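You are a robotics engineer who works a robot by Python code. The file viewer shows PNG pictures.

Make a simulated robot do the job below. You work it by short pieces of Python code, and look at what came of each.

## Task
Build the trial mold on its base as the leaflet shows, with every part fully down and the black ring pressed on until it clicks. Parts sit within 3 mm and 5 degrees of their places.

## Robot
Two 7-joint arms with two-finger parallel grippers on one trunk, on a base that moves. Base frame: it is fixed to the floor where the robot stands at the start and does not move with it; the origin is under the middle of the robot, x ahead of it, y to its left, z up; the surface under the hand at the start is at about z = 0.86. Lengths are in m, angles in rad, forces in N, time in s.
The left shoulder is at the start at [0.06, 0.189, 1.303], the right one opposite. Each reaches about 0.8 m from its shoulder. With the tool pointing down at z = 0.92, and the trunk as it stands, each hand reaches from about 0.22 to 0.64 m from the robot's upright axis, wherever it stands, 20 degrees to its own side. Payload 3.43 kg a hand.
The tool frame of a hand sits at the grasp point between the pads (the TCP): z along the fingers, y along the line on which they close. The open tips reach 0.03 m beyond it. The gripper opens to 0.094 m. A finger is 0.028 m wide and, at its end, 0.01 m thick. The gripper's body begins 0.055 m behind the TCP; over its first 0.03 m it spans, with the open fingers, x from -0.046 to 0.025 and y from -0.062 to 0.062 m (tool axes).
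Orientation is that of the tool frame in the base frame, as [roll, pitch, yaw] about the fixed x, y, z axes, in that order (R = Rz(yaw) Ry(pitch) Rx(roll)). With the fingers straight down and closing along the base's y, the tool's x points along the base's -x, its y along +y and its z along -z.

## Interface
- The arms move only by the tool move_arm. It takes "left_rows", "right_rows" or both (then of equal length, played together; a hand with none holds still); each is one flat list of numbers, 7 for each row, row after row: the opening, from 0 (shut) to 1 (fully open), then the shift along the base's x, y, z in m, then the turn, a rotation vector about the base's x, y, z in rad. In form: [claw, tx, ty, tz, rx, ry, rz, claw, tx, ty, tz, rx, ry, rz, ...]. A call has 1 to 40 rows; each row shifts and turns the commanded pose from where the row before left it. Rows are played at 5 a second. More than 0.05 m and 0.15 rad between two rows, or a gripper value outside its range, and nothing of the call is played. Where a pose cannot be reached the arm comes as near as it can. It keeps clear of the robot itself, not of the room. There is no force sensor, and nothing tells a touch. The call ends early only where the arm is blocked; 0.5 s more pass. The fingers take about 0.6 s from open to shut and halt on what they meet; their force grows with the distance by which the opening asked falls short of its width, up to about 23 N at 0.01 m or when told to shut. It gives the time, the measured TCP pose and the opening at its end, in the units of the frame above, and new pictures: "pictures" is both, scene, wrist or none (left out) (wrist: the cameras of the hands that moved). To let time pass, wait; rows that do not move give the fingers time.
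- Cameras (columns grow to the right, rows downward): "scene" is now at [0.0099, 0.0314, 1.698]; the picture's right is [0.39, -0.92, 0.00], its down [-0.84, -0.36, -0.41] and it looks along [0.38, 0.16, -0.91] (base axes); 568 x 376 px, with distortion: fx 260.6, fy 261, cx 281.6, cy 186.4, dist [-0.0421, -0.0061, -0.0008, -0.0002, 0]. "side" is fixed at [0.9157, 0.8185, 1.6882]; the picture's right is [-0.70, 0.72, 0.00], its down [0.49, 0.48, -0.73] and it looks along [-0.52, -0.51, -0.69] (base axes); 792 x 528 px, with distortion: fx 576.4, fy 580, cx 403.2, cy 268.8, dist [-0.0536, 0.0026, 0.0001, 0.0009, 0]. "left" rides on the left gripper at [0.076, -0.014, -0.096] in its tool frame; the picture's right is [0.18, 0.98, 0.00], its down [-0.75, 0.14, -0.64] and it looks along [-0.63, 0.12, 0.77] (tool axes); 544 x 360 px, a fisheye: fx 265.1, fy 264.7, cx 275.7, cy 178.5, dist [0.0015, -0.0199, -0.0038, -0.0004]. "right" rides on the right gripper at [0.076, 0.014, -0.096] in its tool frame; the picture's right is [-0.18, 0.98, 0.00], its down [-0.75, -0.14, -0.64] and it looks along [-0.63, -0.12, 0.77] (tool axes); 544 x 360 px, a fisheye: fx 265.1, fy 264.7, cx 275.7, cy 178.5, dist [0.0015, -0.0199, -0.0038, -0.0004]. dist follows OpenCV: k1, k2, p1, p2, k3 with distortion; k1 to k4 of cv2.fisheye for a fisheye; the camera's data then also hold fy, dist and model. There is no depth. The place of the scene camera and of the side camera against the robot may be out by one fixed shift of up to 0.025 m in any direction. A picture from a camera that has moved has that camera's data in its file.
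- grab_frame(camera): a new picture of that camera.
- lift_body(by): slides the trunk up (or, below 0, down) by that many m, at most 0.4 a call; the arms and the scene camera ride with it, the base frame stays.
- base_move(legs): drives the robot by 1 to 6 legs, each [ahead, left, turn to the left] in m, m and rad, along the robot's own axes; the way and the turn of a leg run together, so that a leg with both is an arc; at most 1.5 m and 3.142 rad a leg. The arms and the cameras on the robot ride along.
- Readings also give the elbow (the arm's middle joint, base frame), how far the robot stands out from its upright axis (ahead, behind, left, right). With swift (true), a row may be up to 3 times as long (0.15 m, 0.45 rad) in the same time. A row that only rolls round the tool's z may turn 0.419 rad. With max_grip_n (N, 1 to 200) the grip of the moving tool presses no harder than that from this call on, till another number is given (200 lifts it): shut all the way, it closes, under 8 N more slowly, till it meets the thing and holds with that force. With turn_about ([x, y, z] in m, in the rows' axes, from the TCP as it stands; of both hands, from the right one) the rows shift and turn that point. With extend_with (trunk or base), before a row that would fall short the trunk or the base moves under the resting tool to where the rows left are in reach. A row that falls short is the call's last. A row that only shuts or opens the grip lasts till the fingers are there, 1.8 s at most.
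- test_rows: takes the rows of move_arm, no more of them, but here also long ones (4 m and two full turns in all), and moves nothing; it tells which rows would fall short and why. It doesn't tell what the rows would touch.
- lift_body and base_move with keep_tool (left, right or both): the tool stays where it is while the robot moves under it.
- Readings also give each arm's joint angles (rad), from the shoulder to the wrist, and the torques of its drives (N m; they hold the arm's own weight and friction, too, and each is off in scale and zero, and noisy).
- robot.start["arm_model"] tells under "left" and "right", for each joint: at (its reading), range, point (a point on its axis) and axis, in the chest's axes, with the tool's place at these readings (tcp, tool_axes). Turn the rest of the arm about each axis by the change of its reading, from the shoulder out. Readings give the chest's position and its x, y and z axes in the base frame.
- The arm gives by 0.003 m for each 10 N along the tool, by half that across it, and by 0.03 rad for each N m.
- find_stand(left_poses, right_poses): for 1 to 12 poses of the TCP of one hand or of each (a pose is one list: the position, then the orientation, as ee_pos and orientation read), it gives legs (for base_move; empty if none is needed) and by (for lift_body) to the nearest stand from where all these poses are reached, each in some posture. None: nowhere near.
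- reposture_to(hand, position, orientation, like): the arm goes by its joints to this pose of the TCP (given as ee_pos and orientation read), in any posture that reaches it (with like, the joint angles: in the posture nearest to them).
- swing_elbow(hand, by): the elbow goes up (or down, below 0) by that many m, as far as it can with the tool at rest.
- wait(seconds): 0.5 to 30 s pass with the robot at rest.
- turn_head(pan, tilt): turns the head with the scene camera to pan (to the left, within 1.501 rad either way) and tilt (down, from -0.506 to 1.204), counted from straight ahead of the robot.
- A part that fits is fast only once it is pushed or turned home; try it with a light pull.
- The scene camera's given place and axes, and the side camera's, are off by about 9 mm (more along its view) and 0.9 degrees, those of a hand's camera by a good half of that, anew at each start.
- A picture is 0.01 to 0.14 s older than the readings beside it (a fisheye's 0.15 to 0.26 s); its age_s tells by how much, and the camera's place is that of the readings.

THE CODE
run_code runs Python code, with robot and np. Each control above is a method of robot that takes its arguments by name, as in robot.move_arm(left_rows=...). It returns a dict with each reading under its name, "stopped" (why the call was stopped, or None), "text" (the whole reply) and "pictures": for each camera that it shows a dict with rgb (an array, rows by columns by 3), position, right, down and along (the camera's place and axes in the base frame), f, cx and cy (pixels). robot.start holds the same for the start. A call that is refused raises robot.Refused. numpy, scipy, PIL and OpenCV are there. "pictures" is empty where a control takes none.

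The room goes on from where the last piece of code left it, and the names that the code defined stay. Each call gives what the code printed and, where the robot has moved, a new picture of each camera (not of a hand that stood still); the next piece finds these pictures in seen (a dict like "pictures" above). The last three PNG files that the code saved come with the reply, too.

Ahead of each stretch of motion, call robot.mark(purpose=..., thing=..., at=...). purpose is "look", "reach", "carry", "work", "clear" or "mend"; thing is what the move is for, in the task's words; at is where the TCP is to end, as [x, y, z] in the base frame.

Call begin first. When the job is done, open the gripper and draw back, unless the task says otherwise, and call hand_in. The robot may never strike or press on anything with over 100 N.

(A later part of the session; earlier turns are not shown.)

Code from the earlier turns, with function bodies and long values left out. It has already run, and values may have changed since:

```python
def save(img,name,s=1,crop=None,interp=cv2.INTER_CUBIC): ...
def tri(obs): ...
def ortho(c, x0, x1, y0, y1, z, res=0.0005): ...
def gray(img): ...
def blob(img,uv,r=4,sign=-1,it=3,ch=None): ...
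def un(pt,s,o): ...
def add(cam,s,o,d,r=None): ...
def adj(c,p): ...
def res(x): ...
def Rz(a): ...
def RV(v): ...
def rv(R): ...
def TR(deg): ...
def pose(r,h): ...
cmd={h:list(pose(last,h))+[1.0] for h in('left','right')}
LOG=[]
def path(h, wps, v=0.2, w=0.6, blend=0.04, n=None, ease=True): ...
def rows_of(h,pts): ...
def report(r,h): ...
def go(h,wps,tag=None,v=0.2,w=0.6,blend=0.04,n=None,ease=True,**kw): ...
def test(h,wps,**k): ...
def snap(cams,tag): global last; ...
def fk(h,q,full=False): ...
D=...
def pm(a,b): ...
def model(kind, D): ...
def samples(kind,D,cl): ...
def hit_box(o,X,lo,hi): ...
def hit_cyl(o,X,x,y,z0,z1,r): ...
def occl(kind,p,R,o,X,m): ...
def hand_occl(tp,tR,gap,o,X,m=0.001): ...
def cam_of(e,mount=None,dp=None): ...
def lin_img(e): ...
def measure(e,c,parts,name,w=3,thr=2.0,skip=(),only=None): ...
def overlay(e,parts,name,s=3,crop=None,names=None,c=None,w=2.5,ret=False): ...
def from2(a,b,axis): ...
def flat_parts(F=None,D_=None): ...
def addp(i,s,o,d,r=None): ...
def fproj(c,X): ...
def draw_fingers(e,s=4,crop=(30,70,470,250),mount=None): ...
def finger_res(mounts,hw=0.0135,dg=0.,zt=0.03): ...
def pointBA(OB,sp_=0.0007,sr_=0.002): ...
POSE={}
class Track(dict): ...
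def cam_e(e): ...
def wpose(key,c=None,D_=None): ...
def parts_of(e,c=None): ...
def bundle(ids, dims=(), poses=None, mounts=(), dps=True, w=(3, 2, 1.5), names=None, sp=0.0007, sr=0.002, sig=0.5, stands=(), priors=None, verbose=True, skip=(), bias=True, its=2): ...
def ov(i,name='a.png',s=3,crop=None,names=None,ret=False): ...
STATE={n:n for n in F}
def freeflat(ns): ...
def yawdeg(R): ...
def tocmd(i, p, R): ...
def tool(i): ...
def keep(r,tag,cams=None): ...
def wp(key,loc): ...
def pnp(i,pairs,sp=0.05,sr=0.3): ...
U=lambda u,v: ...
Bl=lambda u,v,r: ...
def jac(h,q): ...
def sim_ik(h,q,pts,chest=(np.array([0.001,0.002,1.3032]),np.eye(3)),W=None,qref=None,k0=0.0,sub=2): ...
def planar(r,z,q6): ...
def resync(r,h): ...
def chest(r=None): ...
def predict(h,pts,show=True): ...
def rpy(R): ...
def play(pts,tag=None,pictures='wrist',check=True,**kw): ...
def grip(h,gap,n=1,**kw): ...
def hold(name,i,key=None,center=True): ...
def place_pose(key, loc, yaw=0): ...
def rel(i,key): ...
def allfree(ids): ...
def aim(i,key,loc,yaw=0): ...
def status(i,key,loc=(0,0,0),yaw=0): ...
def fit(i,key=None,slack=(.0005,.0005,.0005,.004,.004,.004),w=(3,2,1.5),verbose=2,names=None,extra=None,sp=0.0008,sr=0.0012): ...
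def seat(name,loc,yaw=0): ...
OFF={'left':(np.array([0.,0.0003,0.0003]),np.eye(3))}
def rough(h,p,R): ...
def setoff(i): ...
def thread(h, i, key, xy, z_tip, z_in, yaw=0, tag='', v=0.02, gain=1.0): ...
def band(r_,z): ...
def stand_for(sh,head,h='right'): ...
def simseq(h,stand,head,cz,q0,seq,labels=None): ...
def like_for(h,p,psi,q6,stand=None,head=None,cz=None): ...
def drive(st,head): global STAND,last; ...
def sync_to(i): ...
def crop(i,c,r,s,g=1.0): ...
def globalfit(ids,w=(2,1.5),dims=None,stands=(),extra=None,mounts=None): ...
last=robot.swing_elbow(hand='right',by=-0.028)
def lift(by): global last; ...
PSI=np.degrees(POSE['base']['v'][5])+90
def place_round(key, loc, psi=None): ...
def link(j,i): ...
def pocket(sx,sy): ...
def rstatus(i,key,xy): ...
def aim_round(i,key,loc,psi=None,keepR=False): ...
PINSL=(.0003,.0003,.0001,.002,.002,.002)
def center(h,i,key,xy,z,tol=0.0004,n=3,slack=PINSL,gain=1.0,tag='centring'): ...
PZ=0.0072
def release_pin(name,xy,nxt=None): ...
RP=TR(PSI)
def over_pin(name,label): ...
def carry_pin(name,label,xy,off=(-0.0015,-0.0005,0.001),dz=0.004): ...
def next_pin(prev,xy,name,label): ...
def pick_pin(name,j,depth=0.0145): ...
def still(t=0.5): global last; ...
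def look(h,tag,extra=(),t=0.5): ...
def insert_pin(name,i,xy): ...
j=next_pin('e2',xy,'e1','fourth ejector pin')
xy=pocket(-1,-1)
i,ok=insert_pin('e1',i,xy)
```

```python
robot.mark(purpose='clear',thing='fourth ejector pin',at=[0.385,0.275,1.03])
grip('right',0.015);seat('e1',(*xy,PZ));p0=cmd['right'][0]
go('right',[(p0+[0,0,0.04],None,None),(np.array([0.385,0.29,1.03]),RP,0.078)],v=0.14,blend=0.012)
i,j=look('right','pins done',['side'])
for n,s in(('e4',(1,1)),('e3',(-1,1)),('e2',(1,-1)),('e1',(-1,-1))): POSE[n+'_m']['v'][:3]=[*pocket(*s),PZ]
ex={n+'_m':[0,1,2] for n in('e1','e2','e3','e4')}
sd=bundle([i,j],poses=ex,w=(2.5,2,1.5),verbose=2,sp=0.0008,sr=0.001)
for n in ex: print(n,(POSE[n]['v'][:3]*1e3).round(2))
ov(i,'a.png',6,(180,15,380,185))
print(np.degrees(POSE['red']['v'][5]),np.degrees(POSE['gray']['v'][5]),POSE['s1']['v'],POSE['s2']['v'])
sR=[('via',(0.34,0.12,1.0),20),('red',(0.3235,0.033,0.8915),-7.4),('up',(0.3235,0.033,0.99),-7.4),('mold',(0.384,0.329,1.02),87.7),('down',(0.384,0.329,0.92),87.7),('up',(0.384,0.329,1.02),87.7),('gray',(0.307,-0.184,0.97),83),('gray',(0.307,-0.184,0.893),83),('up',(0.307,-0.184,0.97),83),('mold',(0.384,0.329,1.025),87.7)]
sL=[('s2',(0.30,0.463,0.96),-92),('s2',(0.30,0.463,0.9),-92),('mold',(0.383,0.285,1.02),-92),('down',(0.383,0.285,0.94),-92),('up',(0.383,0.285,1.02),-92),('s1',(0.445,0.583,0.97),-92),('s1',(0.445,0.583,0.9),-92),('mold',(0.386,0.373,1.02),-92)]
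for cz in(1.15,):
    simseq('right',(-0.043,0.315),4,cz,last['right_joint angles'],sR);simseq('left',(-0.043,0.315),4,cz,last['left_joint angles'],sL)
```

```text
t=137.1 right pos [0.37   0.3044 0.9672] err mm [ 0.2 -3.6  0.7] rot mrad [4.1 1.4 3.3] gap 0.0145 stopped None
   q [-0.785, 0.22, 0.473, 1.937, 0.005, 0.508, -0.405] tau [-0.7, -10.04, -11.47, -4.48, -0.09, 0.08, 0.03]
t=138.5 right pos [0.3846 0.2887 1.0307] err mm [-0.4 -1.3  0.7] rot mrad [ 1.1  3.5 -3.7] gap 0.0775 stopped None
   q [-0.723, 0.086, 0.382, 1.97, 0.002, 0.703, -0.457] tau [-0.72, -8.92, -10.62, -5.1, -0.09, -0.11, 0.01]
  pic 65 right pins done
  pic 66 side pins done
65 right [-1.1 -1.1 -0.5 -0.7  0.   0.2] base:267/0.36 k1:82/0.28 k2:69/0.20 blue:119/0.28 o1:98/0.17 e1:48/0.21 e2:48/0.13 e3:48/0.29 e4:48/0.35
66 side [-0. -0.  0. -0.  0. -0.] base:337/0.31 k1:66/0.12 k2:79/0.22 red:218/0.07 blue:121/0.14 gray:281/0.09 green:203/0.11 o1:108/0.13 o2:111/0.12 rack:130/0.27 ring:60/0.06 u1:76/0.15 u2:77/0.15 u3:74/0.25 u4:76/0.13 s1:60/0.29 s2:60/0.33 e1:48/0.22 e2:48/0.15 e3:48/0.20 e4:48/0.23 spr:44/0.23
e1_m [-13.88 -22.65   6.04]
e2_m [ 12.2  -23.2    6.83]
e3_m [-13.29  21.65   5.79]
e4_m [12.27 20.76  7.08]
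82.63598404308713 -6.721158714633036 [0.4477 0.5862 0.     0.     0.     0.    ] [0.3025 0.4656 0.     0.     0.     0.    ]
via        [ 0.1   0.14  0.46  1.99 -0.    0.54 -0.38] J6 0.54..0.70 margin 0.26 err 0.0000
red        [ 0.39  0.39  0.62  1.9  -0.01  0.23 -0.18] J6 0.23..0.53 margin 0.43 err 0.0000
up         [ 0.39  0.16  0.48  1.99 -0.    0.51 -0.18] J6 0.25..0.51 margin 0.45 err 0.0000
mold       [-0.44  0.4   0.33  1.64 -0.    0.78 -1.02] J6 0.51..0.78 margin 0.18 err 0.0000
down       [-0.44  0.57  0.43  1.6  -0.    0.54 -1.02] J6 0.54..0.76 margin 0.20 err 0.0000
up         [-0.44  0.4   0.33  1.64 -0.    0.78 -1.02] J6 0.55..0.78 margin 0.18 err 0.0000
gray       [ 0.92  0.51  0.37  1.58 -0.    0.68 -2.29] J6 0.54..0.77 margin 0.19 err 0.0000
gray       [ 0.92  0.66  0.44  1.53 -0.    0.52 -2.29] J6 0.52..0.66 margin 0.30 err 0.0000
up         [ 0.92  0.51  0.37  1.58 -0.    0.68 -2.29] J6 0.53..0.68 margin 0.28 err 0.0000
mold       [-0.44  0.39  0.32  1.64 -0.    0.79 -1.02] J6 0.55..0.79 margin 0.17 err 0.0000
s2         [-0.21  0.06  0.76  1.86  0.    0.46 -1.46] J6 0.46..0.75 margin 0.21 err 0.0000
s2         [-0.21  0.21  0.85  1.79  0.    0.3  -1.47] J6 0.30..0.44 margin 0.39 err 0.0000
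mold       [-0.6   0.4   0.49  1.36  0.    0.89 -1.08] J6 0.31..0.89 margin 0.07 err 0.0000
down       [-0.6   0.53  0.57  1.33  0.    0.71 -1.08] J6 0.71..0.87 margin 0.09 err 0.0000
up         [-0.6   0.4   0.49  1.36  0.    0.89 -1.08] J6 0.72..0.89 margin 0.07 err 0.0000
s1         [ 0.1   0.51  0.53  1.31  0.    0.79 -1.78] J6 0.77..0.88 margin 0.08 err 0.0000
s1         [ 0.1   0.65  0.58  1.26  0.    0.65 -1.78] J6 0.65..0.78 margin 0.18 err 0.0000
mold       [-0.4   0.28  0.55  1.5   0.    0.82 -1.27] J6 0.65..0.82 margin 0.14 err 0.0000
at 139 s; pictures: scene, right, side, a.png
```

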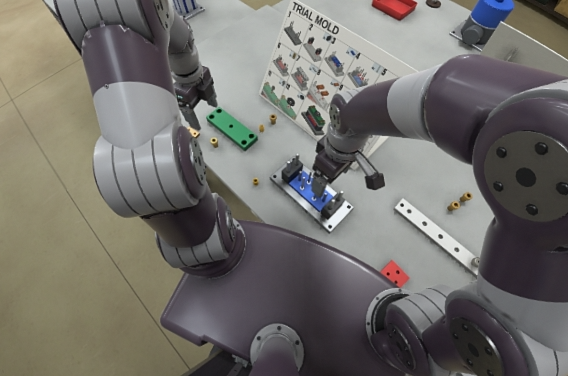

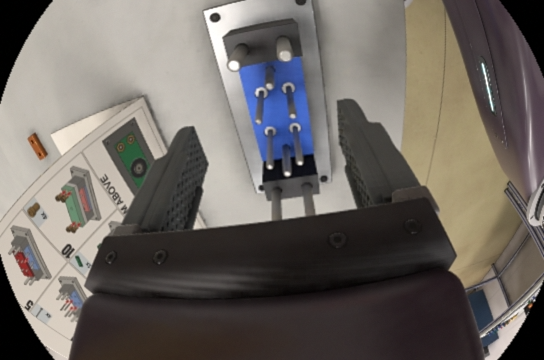

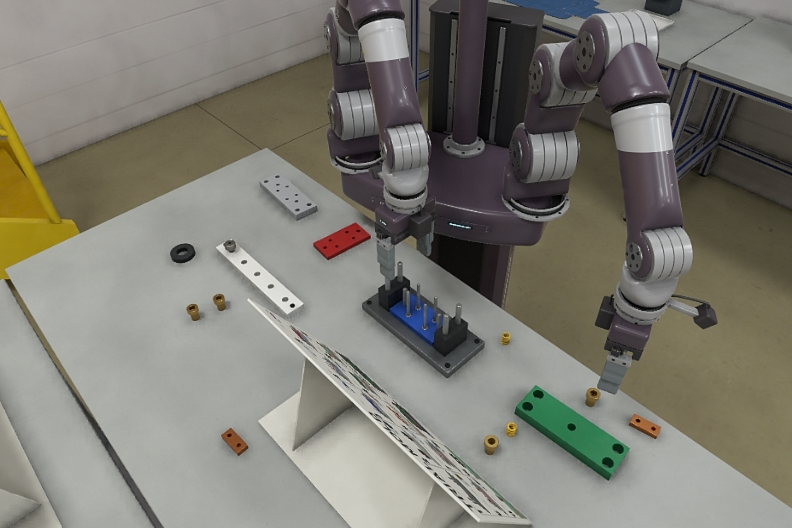

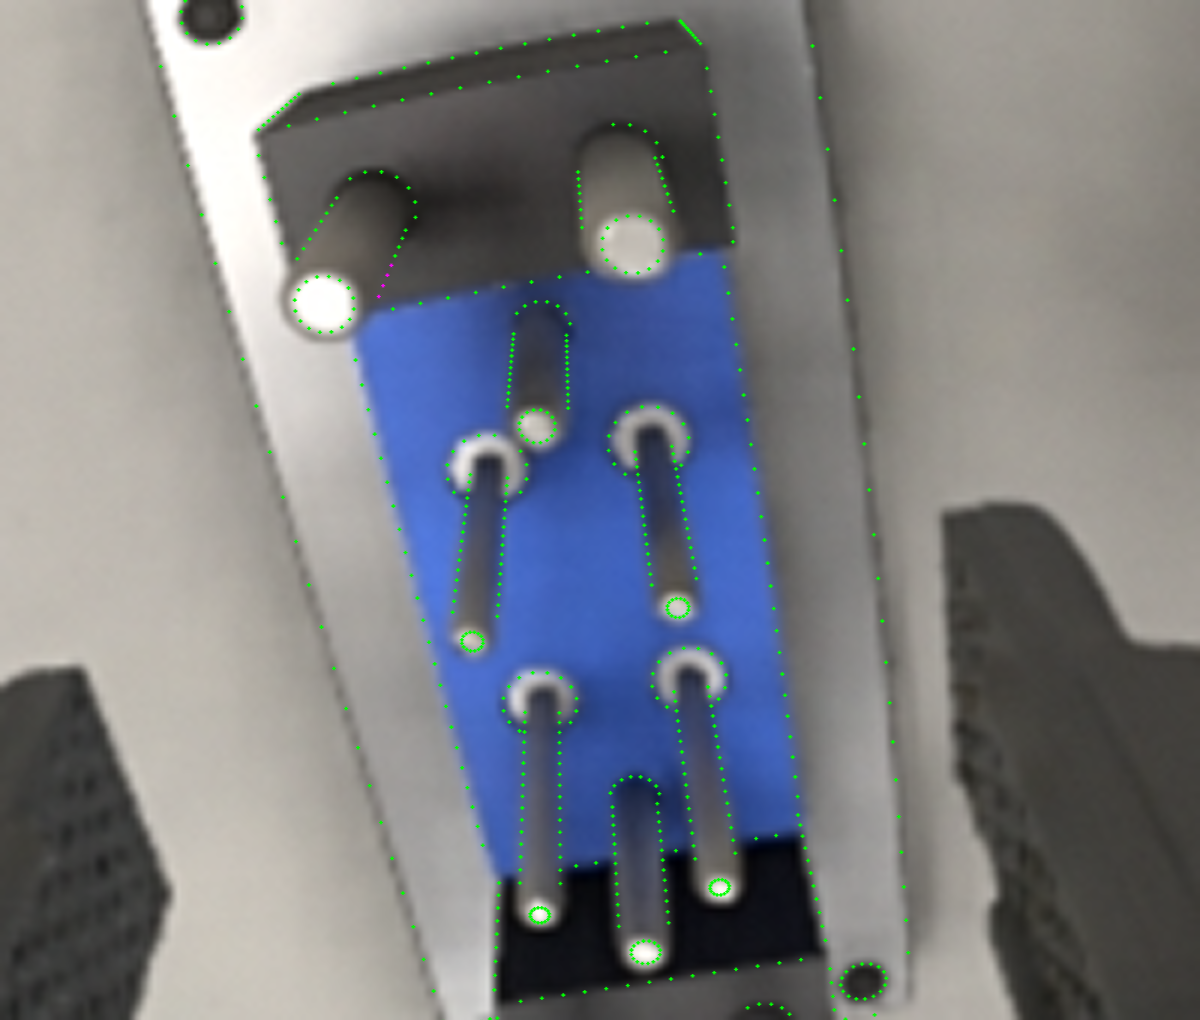

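```python
robot.mark(purpose='reach',thing='red plate',at=[0.3235,0.033,0.892])
drive((-0.05,0.315),2)
still();ids=snap(['right','left'],'stand A')
sd=bundle(ids,w=(4,3,2,1.5),verbose=2,sp=0.001,sr=0.001);sync_to(ids[0]);sync_to(ids[1]);tool(ids[0]);tool(ids[1])
v=POSE['red']['v'];psi=np.degrees(v[5])-90
wps=[(np.array([0.27,0.2,1.025]),TR(40),None),(np.array([v[0],v[1],0.98]),TR(psi),None),(np.array([v[0],v[1],0.93]),TR(psi),None)]
predict('right',path('right',wps+[(np.array([v[0],v[1],0.8915]),TR(psi),None)]))
```

```text
now [-0.0511, 0.3145, 0.039] None 141.2
t=141.2 left pos [0.2975 0.7251 1.0091] err mm [ 0.3 -2.4 -1.4] rot mrad [ 1.5 -0.3  0.1] gap 0.0758 stopped None
t=141.2 right pos [0.2466 0.3477 1.0314] err mm [-1.6 -1.6  1.4] rot mrad [-3.   0.5 -3.7] gap 0.0775 stopped None
[-0.0505, 0.3143, 1.1358] [0.9993, 0.038, -0.0006]
  pic 67 right stand A
  pic 68 left stand A
67 right [-0.4  0.6 -0.2 -0.2 -0.2  0.6] base:232/0.30 k1:95/0.21 k2:26/0.24 blue:109/0.28 o1:16/0.14 s2:60/0.35 e1:48/0.45 e2:39/0.19
68 left [ 0.2 -0.5 -0.9 -0.2  0.2  0.3] green:162/0.23 o2:108/0.22 u4:76/0.28
pic 67 tool [0.2464 0.3467 1.0311] yaw 69.68 tilt mrad [-1.1  2.2] vs cmd mm [0. 0. 0.] [0. 0. 0.] gap 0.0775
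pic 68 tool [0.2978 0.7249 1.0096] yaw -90.00 tilt mrad [-2.4  0.8] vs cmd mm [0. 0. 0.] [0. 0. 0.] gap 0.0758
right end q [ 0.33  0.38  0.59  1.88 -0.    0.3  -0.15] J6 min 0.30 J3 min 0.39 limit margin [1.55 0.26 0.84 0.41 2.86 0.26 2.56] err 0.0000
at 142 s; pictures: scene, right, left, side
```

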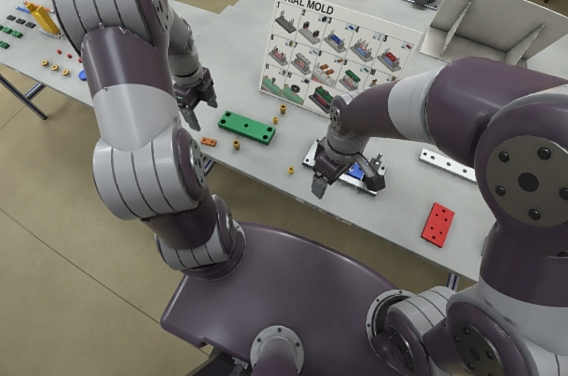

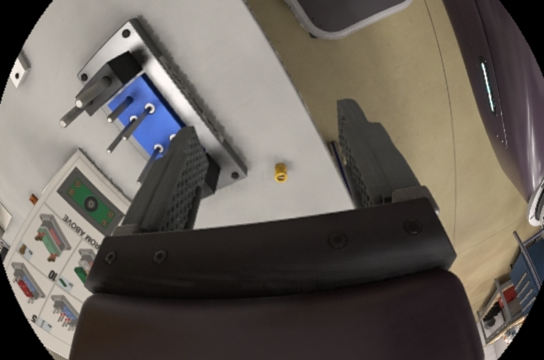

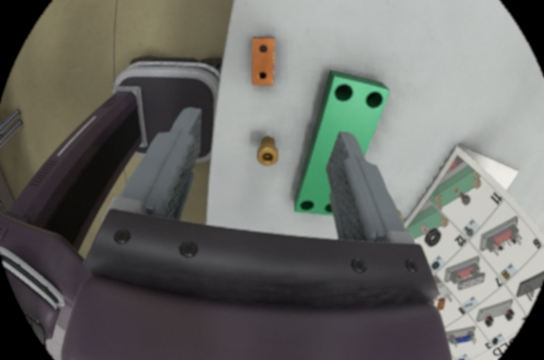

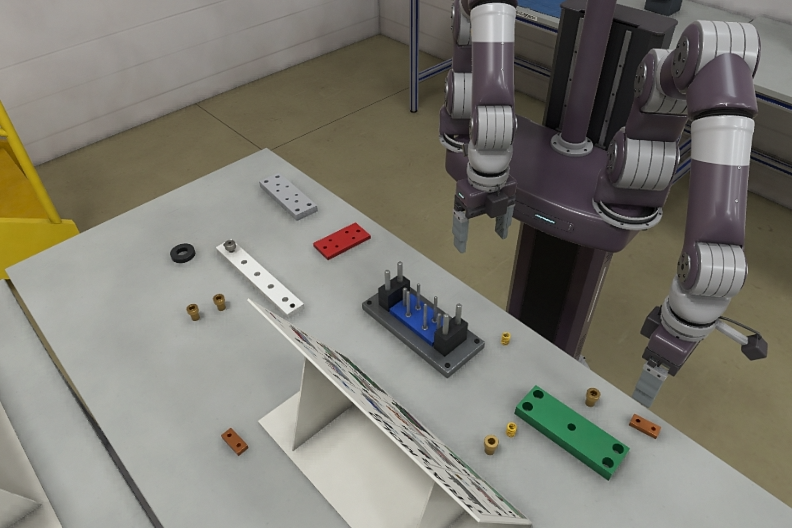

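```python
POSE['red']['v'][5]-=np.pi
def pick_flat(h,name,j,psi,ztcp,xoff=0.0,gap=None,tol=0.0035):
    v=POSE[STATE[name]]['v'];R=TR(psi)
    p,_=tocmd(j,np.array([v[0],v[1],ztcp])-R[:,0]*xoff,R)
    go(h,[(p,R,gap)],v=0.07)
    rnd=POSE[name]['kind'] in('pin','bush','spring','ring','sprue')
    i=look(h,'at '+name);fit(i,extra={name:[0,1] if rnd else [0,1,5]})
    c=cam_e(LOG[i]);o=c['tR'].T@(wp(name,(0,0,0))-c['tp']);print('bottom in tool',o)
    assert abs(o[1])<tol and abs(c['tp'][2]-ztcp)<0.002
    grip(h,0);key=hold(name,i);return i
v=POSE['red']['v'];psi=np.degrees(v[5])+90
go('right',[(np.array([0.31,0.2,1.025]),TR(40),None),(np.array([v[0],v[1],0.985]),TR(psi),None),(np.array([v[0],v[1],0.925]),TR(psi),None)],v=0.18,blend=0.04)
j=look('right','hover red');fit(j,extra={'red':[0,1,5]})
psi=np.degrees(POSE['red']['v'][5])+90
i=pick_flat('right','red',j,psi,D['zt']+0.0318)
j=look('right','red gripped');fit(j,'red_h',slack=(.001,.001,.0005,.003,.003,.01));print(POSE['red_h']['v']*1e3)
```

```text
t=145.8 right pos [0.3256 0.0359 0.9223] err mm [ 0.9  1.3 -2.7] rot mrad [ 1.6 -0.2  2.9] gap 0.0775 stopped None
   q [0.326, 0.293, 0.553, 1.916, 0.005, 0.377, -0.168] tau [-0.46, -10.81, -11.06, -3.37, -0.03, -0.12, 0.02]
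  pic 69 right hover red
69 right [0.1 0.2 0.6 0.4 0.2 1.5] base:73/0.59 k1:37/0.37 red:193/0.24 gray:275/0.11
pic 69 tool [0.3252 0.036  0.9227] yaw -7.21 tilt mrad [1.3 0.5] vs cmd mm [ 0.5  1.5 -2.3] [1.3 0.5 2.6] gap 0.0775
t=147.7 right pos [0.3254 0.0321 0.8937] err mm [ 1.2 -1.   0.3] rot mrad [ 1.6 -0.2  2.4] gap 0.0775 stopped None
   q [0.333, 0.368, 0.592, 1.878, 0.007, 0.304, -0.176] tau [0.02, -11.39, -10.57, -2.51, -0.04, -0.12, -0.01]
  pic 70 right at red
70 right [-0.2 -0.5 -0.7  0.9  0.6  0. ] base:55/0.37 k1:13/0.44 red:178/0.28 gray:234/0.13
pic 70 tool [0.3256 0.0336 0.8931] yaw -7.19 tilt mrad [ 1.9 -0.7] vs cmd mm [ 1.4  0.5 -0.3] [ 1.9 -0.7  2.5] gap 0.0775
bottom in tool [0.001  0.0007 0.0338]
Traceback (most recent call last):
  File "code60", line 16, in <module>
    i=pick_flat('right','red',j,psi,D['zt']+0.0318)
  File "code60", line 10, in pick_flat
    assert abs(o[1])<tol and abs(c['tp'][2]-ztcp)<0.002
           ^^^^^^^^^^^^^^^^^^^^^^^^^^^^^^^^^^^^^^^^^^^^
AssertionError
at 148 s; pictures: scene, right, side
```

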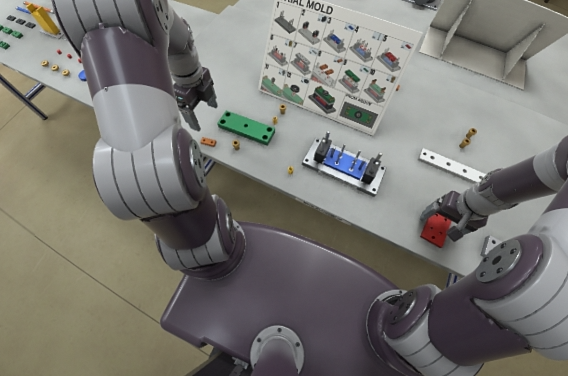

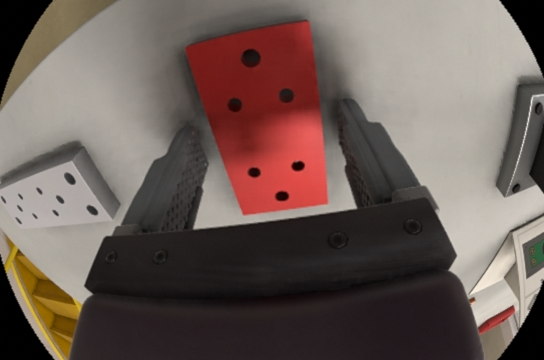

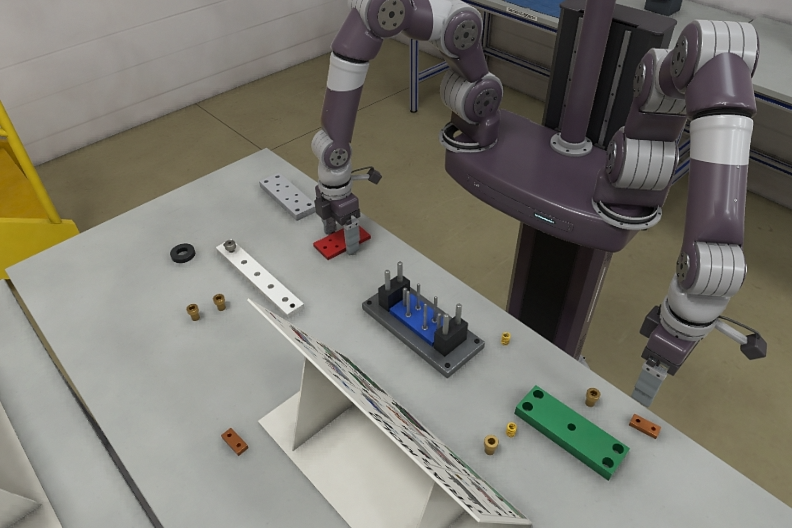

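```python
go('right',[(cmd['right'][0]+[0,0,-0.0019],None,None)],n=1,ease=False)
grip('right',0);hold('red',70);POSE['red_h']['v'][2]-=0.0019
j=look('right','red gripped');fit(j,'red_h',slack=(.001,.001,.002,.003,.003,.01));print(POSE['red_h']['v']*1e3, wpose('red_h',cam_e(LOG[j]))[1])
```

```text
t=148.9 right pos [0.3255 0.0321 0.8894] err mm [ 1.3 -1.  -2.1] rot mrad [ 1.6 -0.2  2.4] gap 0.0775 stopped None
   q [0.333, 0.375, 0.595, 1.874, 0.007, 0.297, -0.176] tau [-0.3, -11.93, -10.97, -2.6, -0.01, -0.09, 0.0]
t=149.8 right pos [0.3254 0.0317 0.8899] err mm [ 1.2 -1.4 -1.6] rot mrad [-1.3  2.2  6.4] gap 0.0577 stopped None
   q [0.333, 0.374, 0.593, 1.874, -0.002, 0.298, -0.169] tau [-0.25, -11.93, -11.48, -2.96, -0.03, 0.02, 0.03]
red_h [0.001  0.     0.0338]
  pic 71 right red gripped
71 right [ 0.3 -0.1 -0.5  0.3  0.2  0.8] base:50/0.36 k1:10/0.44 red:160/0.33 gray:241/0.13
pic 71 tool [0.3254 0.033  0.891 ] yaw -7.14 tilt mrad [-0.2  1.3] vs cmd mm [ 1.2 -0.1 -0.5] [-0.2  1.3  3.4] gap 0.0577
[ 0.8358 -0.061  31.5142 -0.4895 -1.8053 -0.4165] [0.3245 0.033  0.8595]
at 150 s; pictures: scene, right, side
```

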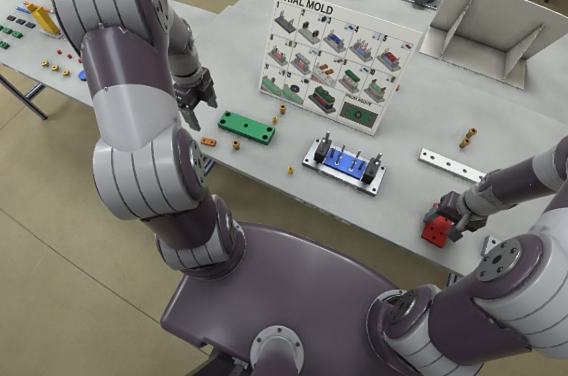

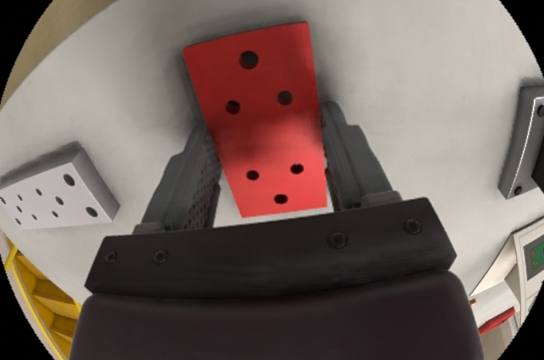

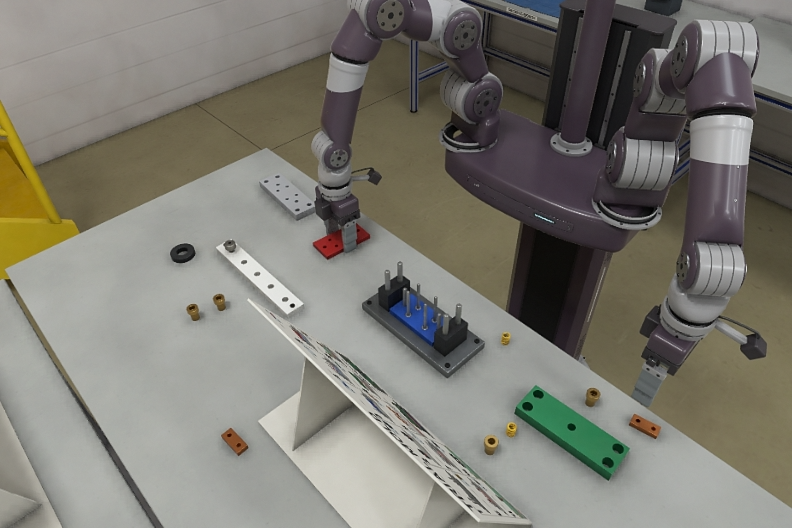

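```python
OFF['right']=(np.array([0.0003,0,-0.0005]),np.eye(3))
RXY=(-0.0004,-0.0005)
loc=(*RXY,0.080)
p,R=place_pose('red_h',loc);p,R=rough('right',p,R)
robot.mark(purpose='carry',thing='red plate',at=[float(p[0]),float(p[1]),0.92])
p0=cmd['right'][0]
go('right',[(p0+[0,0,0.07],None,None),(np.array([0.35,0.14,1.02]),TR(45),None),(np.r_[p[:2],1.022],R,None),(p,R,None)],v=0.18,blend=0.03)
i,j=look('right','red over pins',['side']);link(j,i);fit(i,'red_h',slack=(.001,.0005,.0005,.004,.004,.004));status(i,'red_h',loc)
ov(i,'a.png',4,(130,0,410,240))
```

```text
t=155.3 right pos [0.3844 0.3307 0.9892] err mm [ 0.7  1.  -0.5] rot mrad [ 3.4 -1.  -2.2] gap 0.0577 stopped None
   q [-0.468, 0.445, 0.347, 1.581, 0.002, 0.768, -1.028] tau [-0.38, -14.6, -13.96, -6.19, -0.05, 0.07, 0.02]
  pic 72 right red over pins
  pic 73 side red over pins
72 right [ 0.1 -1.3  0.1  0.1 -0.   0. ] base:33/0.45 k1:19/0.45 red:158/0.32 blue:18/0.37 o1:5/0.14
pic 72 tool [0.3842 0.3304 0.9906] yaw 87.89 tilt mrad [-0.1  1.8] vs cmd mm [0.5 0.7 0.9] [ 1.2  0.2 -0.9] gap 0.0577
pic 72 red_h: off mm [0.18 0.83 1.24] rot mrad [ 3.1  0.5 -1. ] in hand [ 0.8 -0.1 31.6 -0.8 -3.7 -0.3]
at 156 s; pictures: scene, right, side, a.png
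```

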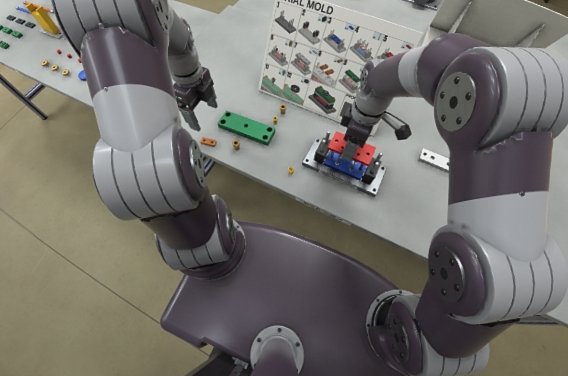

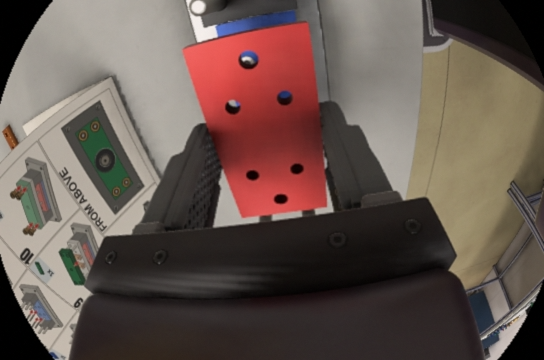

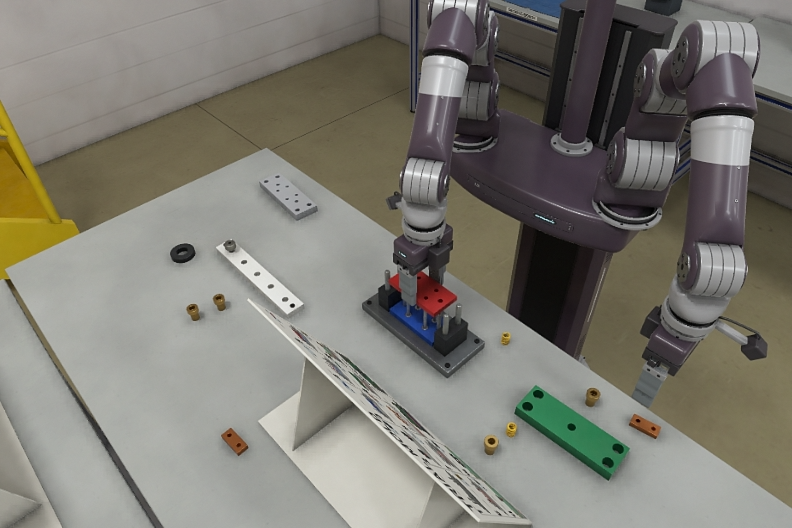

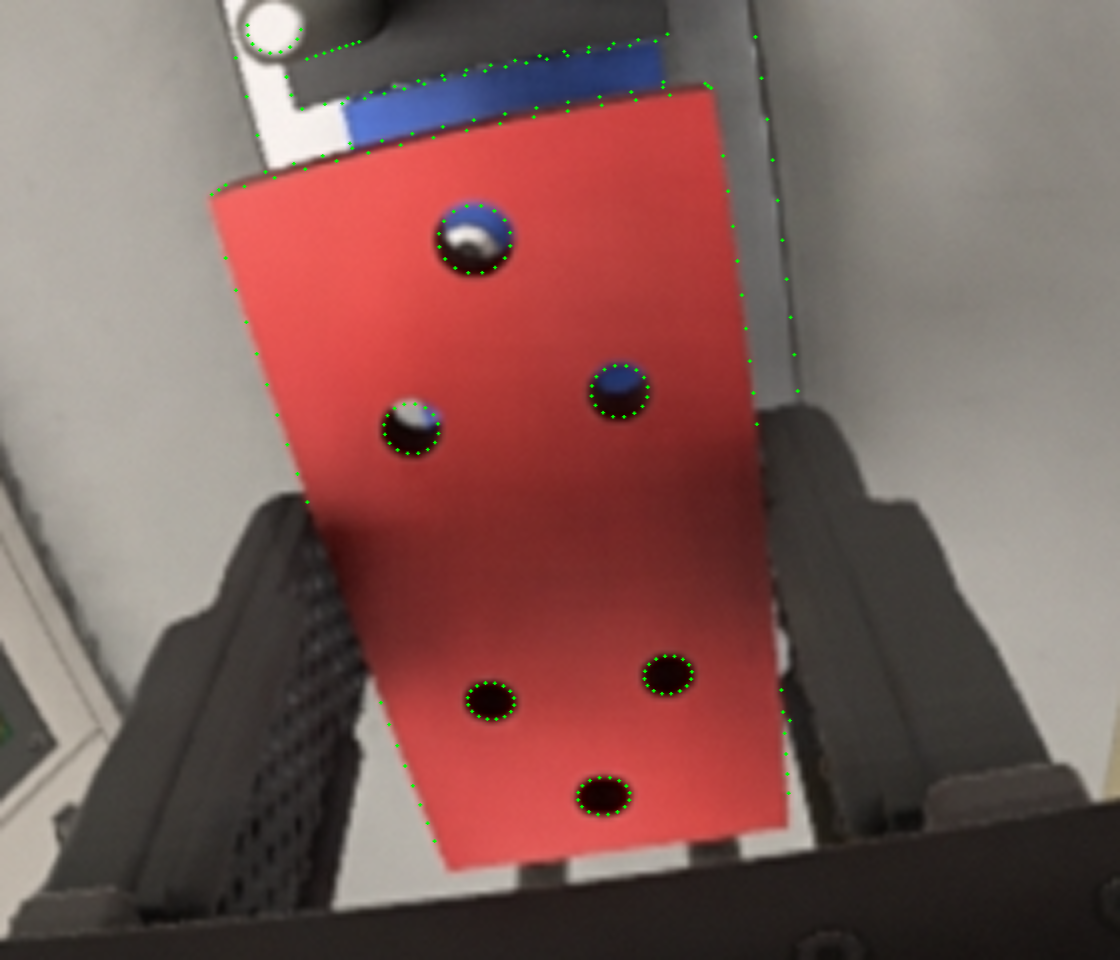

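```python
sd=bundle([69,70,71,72,73],dims=['Rg','Re','Rh','Rx','Ry'],poses={'red':[0,1,5],'red_h':range(6)},priors={'red_h':(POSE['red_h']['v'].copy(),(.001,.0005,.0005,.003,.003,.003))},w=(2,1.5),sp=0.0008,sr=0.001)
o,a=status(72,'red_h',(-0.0006,-0.0007,0))
def slide(h,i,key,xy,z_mid,z_end,tag,v=0.02,gain=1.0,slack=(.0005,.0005,.0005,.004,.004,.004),extra=()):
    p_,_=rel(i,key);Rb=wpose('base')[2];d=Rb@np.r_[(np.array(xy)-p_[:2])*gain,0];p0=LOG[i]['cmd'][0]
    wps=[(p0+d+[0,0,z_end-p_[2]],None,None)]
    if z_mid is not None: wps=[(p0+d+[0,0,z_mid-p_[2]],None,None)]+wps
    go(h,wps,v=v,blend=0.001)
    j=look(h,tag,extra);j0=j if np.isscalar(j) else j[0]
    v0=POSE[key]['v'].copy();fit(j0,key,slack=slack);o,a=status(j0,key,(*xy,z_end));slip=POSE[key]['v']-v0;print('slip',(slip*1e3).round(1))
    return j0,(abs(o[2])<0.002 and np.abs(slip[:3]).max()<0.001 and np.abs(slip[3:]).max()<0.012)
robot.mark(purpose='work',thing='red plate onto the ejector pins',at=[0.384,0.329,0.92])
i,ok=slide('right',72,'red_h',(-0.0006,-0.0007),0.075,0.064,'red on pins',v=0.015,gain=0.9)
save(LOG[i]['rgb'],'a.png',5,(170,0,350,230))
```

```text
69 right [ 0.1  0.2  0.6  0.3 -0.1  1.4] 0.23
70 right [-0.2 -0.5 -0.8  0.7  0.2 -0. ] 0.26
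71 right [ 0.3 -0.1 -0.5  0.2  0.2  0.6] 0.25
72 right [ 0.2 -1.3 -0.4 -0.1 -0.1  0.2] 0.36
73 side [-0. -0.  0. -0.  0.  0.] 0.14
Rg=4.41(0.04) Re=3.71(0.02) Rh=9.19(0.17) Rx=28.98(0.05) Ry=57.02(0.07)
pic 72 red_h: off mm [ 0.53  1.22 80.8 ] rot mrad [ 2.1  1.3 -1.3] in hand [ 0.6 -0.1 31.6 -1.6 -2.9  0.1]
t=158.0 right pos [0.3841 0.328  0.9734] err mm [ 1.  -0.6  0.5] rot mrad [ 3.4 -1.  -2.2] gap 0.0577 stopped None
   q [-0.464, 0.468, 0.367, 1.581, 0.002, 0.724, -1.031] tau [-0.43, -15.02, -13.96, -5.7, -0.03, -0.01, 0.02]
  pic 74 right red on pins
74 right [-0.4 -1.4 -0.6 -0.3  0.   0. ] base:38/0.38 k1:19/0.38 red:156/0.13
pic 74 tool [0.3835 0.329  0.9738] yaw 87.88 tilt mrad [-0.6  3.9] vs cmd mm [0.3 0.4 0.9] [ 0.8  2.3 -0.9] gap 0.0577
pic 74 red_h: off mm [-0.27 -0.3   0.49] rot mrad [ 1.5  3.9 -1.5] in hand [ 0.7 -0.1 31.6 -2.  -2.6  0.1]
slip [ 0.   0.   0.  -0.4  0.2 -0. ]
at 159 s; pictures: scene, right, side, a.png
```

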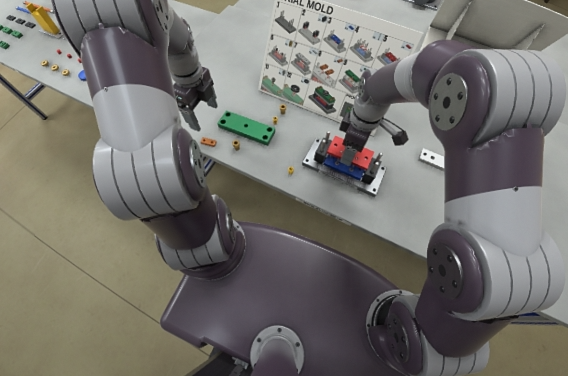

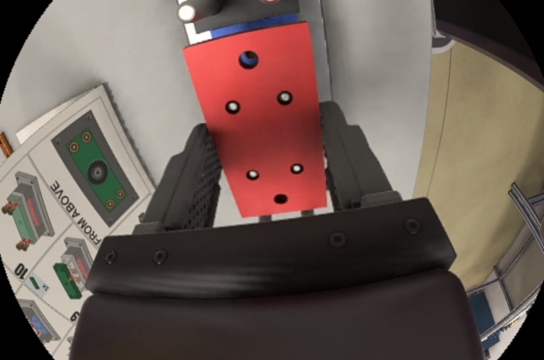

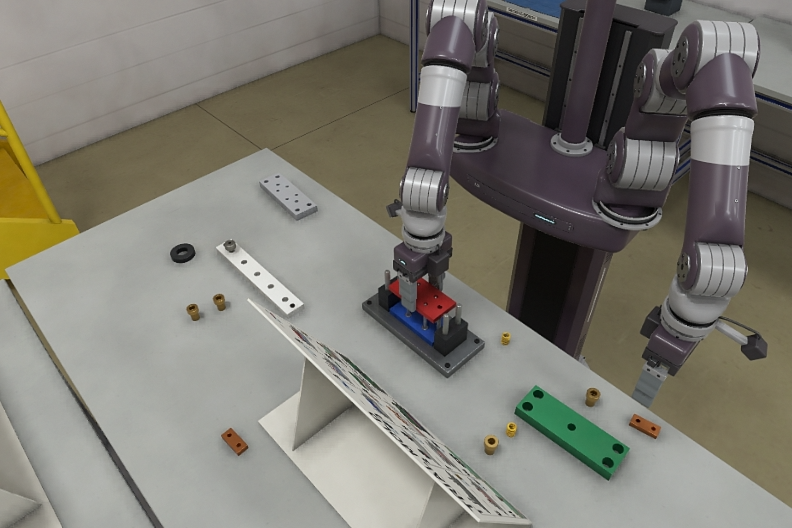

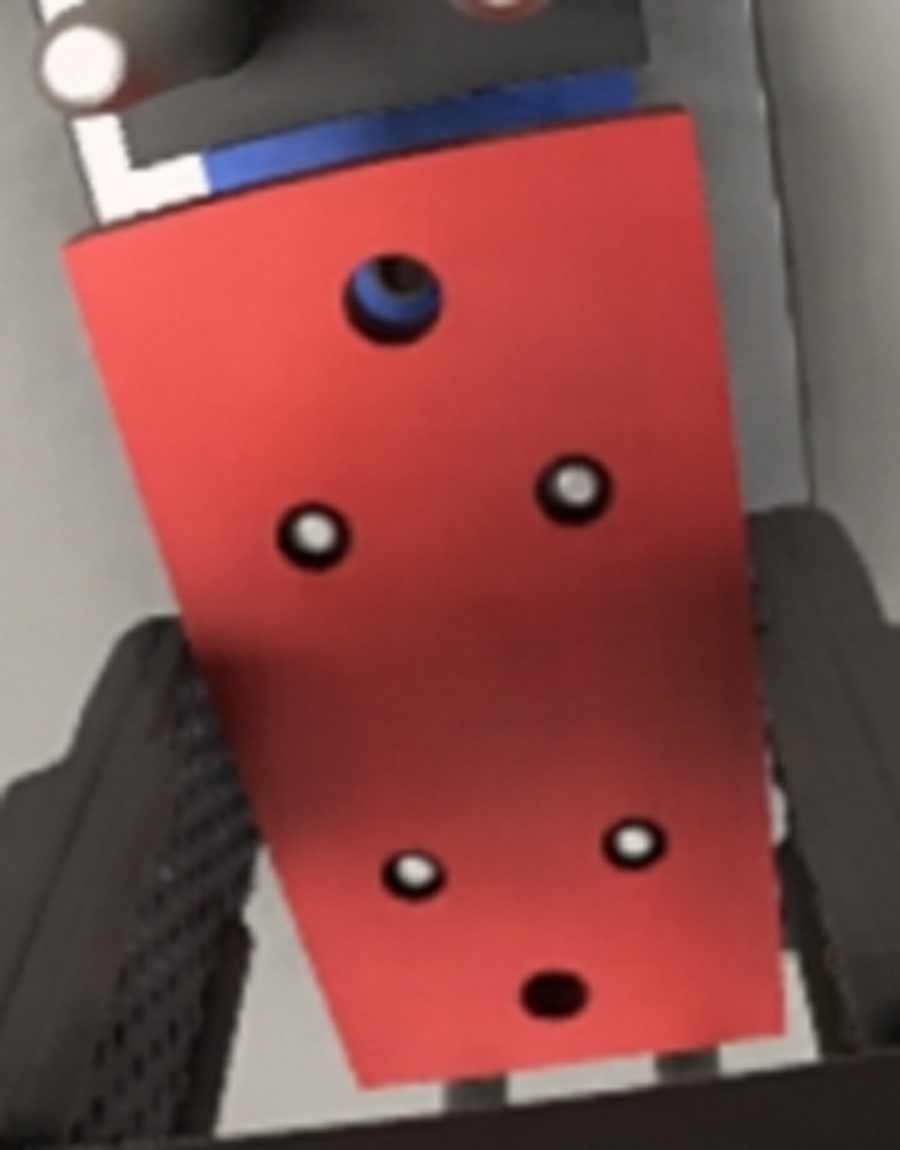

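```python
i,ok=slide('right',74,'red_h',(-0.0002,-0.0003),0.058,0.047,'red on guides',v=0.02,gain=0.8)
if ok:
    i,ok=slide('right',i,'red_h',(-0.0002,-0.0003),None,D['Bh']-0.0003,'red down',v=0.035,gain=0.6)
ov(i,'a.png',4,(130,0,410,240))
```

```text
t=160.2 right pos [0.3853 0.3281 0.955 ] err mm [ 1.6 -1.  -0.4] rot mrad [ 3.4 -0.  -2.2] gap 0.0577 stopped None
   q [-0.464, 0.499, 0.384, 1.574, 0.003, 0.684, -1.033] tau [-0.07, -15.2, -13.53, -5.29, -0.08, -0.04, -0.02]
  pic 75 right red on guides
75 right [ 0.1  0.3 -0.7  0.4 -0.2 -0.1] base:37/0.42 k1:18/0.40 red:113/0.14 e1:22/0.81 e2:22/0.68 e3:22/0.36 e4:22/0.39
pic 75 tool [0.3844 0.3293 0.9554] yaw 87.85 tilt mrad [-0.3  2.2] vs cmd mm [ 0.7  0.1 -0. ] [ 1.   0.6 -1.6] gap 0.0577
pic 75 red_h: off mm [ 0.31 -0.39 -0.92] rot mrad [ 1.3  2.6 -2.2] in hand [ 0.7 -0.2 31.6 -2.4 -2.1  0.2]
slip [-0.  -0.   0.  -0.3  0.5  0.1]
t=162.6 right pos [0.3842 0.3292 0.9219] err mm [ 0.7 -0.2  1.8] rot mrad [ 1.3 -4.2 -1.2] gap 0.0577 stopped None
   q [-0.468, 0.56, 0.421, 1.559, -0.003, 0.599, -1.026] tau [-1.55, -13.45, -11.94, -3.37, 0.38, 0.77, -0.08]
  pic 76 right red down
76 right [ 0.6 -0.8 -0.7  0.3 -0.1 -0.7] base:82/0.44 k1:17/0.64 red:69/0.13 e1:38/0.48 e2:41/0.33 e3:17/0.13 e4:19/0.27
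pic 76 tool [0.3838 0.33   0.921 ] yaw 87.84 tilt mrad [-0.1 -2.4] vs cmd mm [0.3 0.6 0.9] [ 1.2 -4.  -1.7] gap 0.0577
pic 76 red_h: off mm [-0.27  0.42  0.89] rot mrad [ 2.  -2.5 -1.7] in hand [ 0.6 -0.1 31.6 -1.9 -2.4 -0.4]
slip [-0.1  0.1  0.   0.5 -0.4 -0.6]
at 163 s; pictures: scene, right, side, a.png
```

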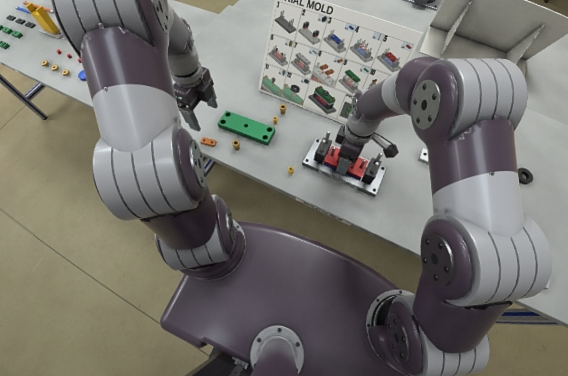

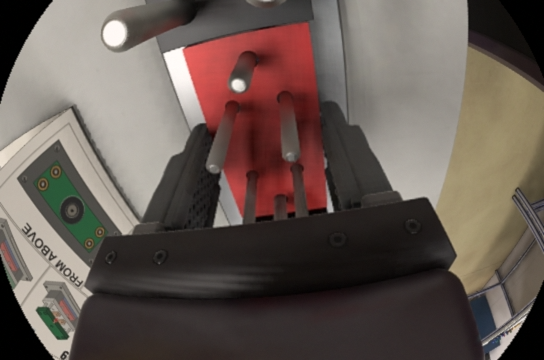

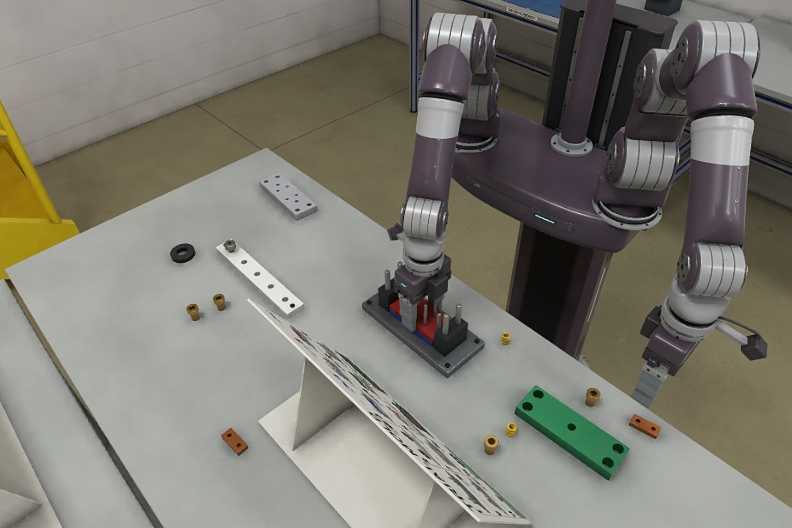

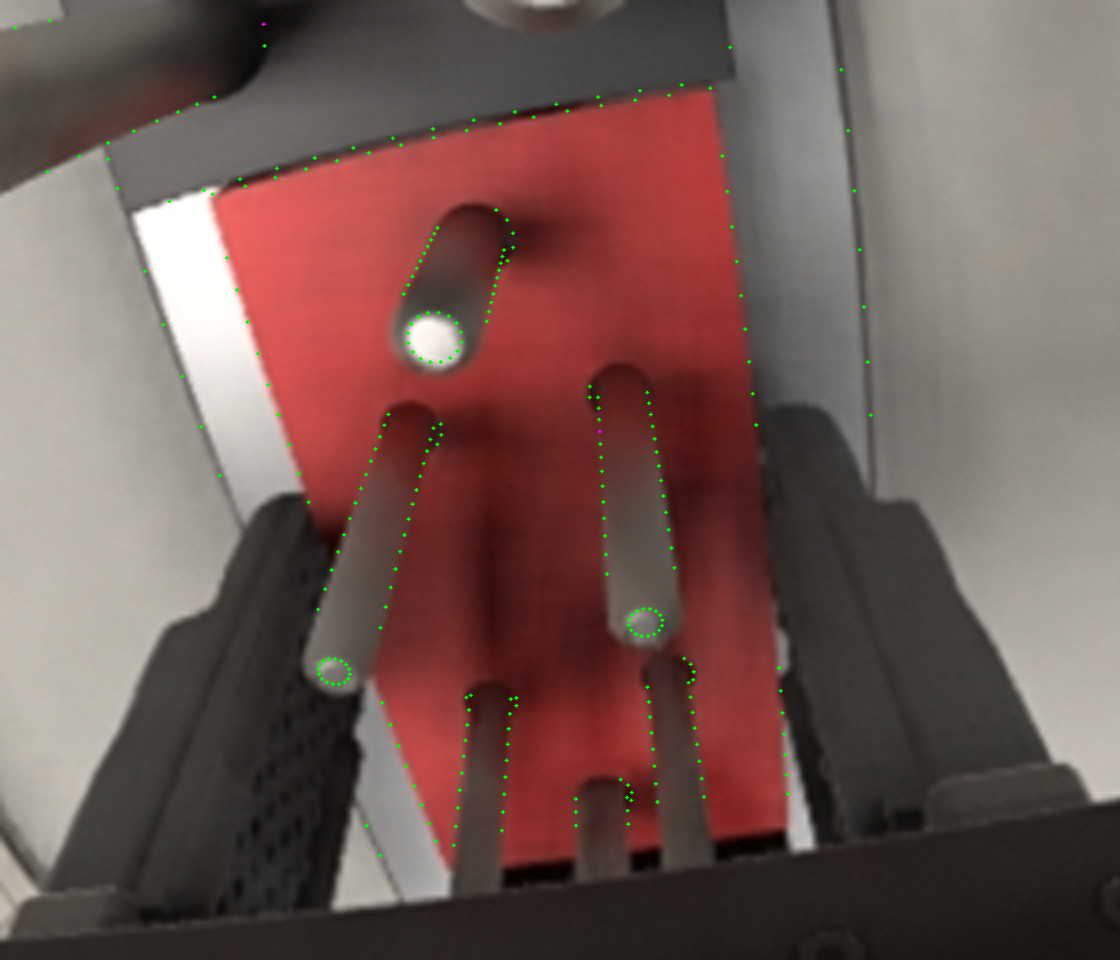

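```python
robot.mark(purpose='clear',thing='red plate',at=[0.384,0.329,1.02])
grip('right',0.076);seat('red',(-0.0003,-0.0002,D['Bh']))
PSL=PSI-180;RL=TR(PSL)
p0=cmd['right'][0];vg=POSE['gray']['v'];psg=np.degrees(vg[5])+90;vs=POSE['s2']['v']
pg=np.array([vg[0],vg[1],0.95])+TR(psg)[:,0]*0.012
robot.mark(purpose='reach',thing='first spring',at=[float(vs[0]),float(vs[1]),0.897])
pr=path('right',[(p0+[0,0,0.10],None,None),(np.array([0.375,0.06,1.015]),TR(psg),None),(pg+[0,0,0.03],TR(psg),None),(pg,TR(psg),None)],v=0.19,blend=0.025)
pl=path('left',[(np.array([vs[0],vs[1]+0.04,0.99]),RL,0.032),(np.array([vs[0],vs[1]+0.0015,0.93]),RL,None)],v=0.12,blend=0.03)
pl=[tuple(cmd['left'])]*4+pl
play({'right':pr,'left':pl})
still();ids=snap(['left','right','side'],'hover s2 / gray')
fit(ids[0],extra={'s2':[0,1]});fit(ids[1],extra={'gray':[0,1,5]})
ov(ids[0],'a.png',6,(200,20,340,150));save(LOG[ids[2]]['rgb'],'b.png',9,(355,245,490,380))
```

```text
t=163.7 right pos [0.3832 0.33   0.921 ] err mm [-0.3  0.6  0.9] rot mrad [-0.7 -3.1 -1.2] gap 0.0755 stopped None
   q [-0.469, 0.56, 0.422, 1.559, -0.003, 0.597, -1.025] tau [-0.13, -14.14, -13.38, -4.96, -0.02, 0.07, -0.03]
t=168.9 right pos [ 0.3074 -0.1963  0.948 ] err mm [-0.2 -2.  -2. ] rot mrad [-2.2 -1.4  6.1] gap 0.0755 stopped None
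t=168.9 left pos [0.3042 0.4688 0.9293] err mm [ 1.7  1.7 -0.7] rot mrad [2.  0.5 0.7] gap 0.0322 stopped None
   q [0.874, 0.543, 0.389, 1.504, 0.0, 0.7, -2.295] tau [-0.62, -14.66, -13.44, -5.62, -0.07, 0.04, 0.02]
   q [-0.152, 0.106, 0.773, 1.847, -0.007, 0.415, -1.489] tau [-1.15, -9.09, -8.05, -2.96, 0.1, 0.0, 0.01]
  pic 77 left hover s2 / gray
  pic 78 right hover s2 / gray
  pic 79 side hover s2 / gray
77 left [ 0.7  0.4 -1.1 -0.2  0.1  0.5] base:43/0.73 k2:16/0.20 green:24/0.45 u3:6/0.86 s1:27/0.57 s2:55/0.45
pic 77 tool [0.3035 0.4692 0.9291] yaw -92.08 tilt mrad [2.1 1.3] vs cmd mm [ 0.9  2.1 -0.9] [2.1 1.3 2.2] gap 0.0322
78 right [ 0.1 -0.3 -1.1 -0.1  0.2 -0.3] gray:215/0.42 rack:43/0.96 ring:59/0.10
pic 78 tool [ 0.3069 -0.1957  0.9481] yaw 83.60 tilt mrad [-1.9 -1.1] vs cmd mm [-0.7 -1.4 -1.9] [-1.9 -1.1  5.6] gap 0.0755
at 169 s; pictures: scene, right, left, side, a.png, b.png
```

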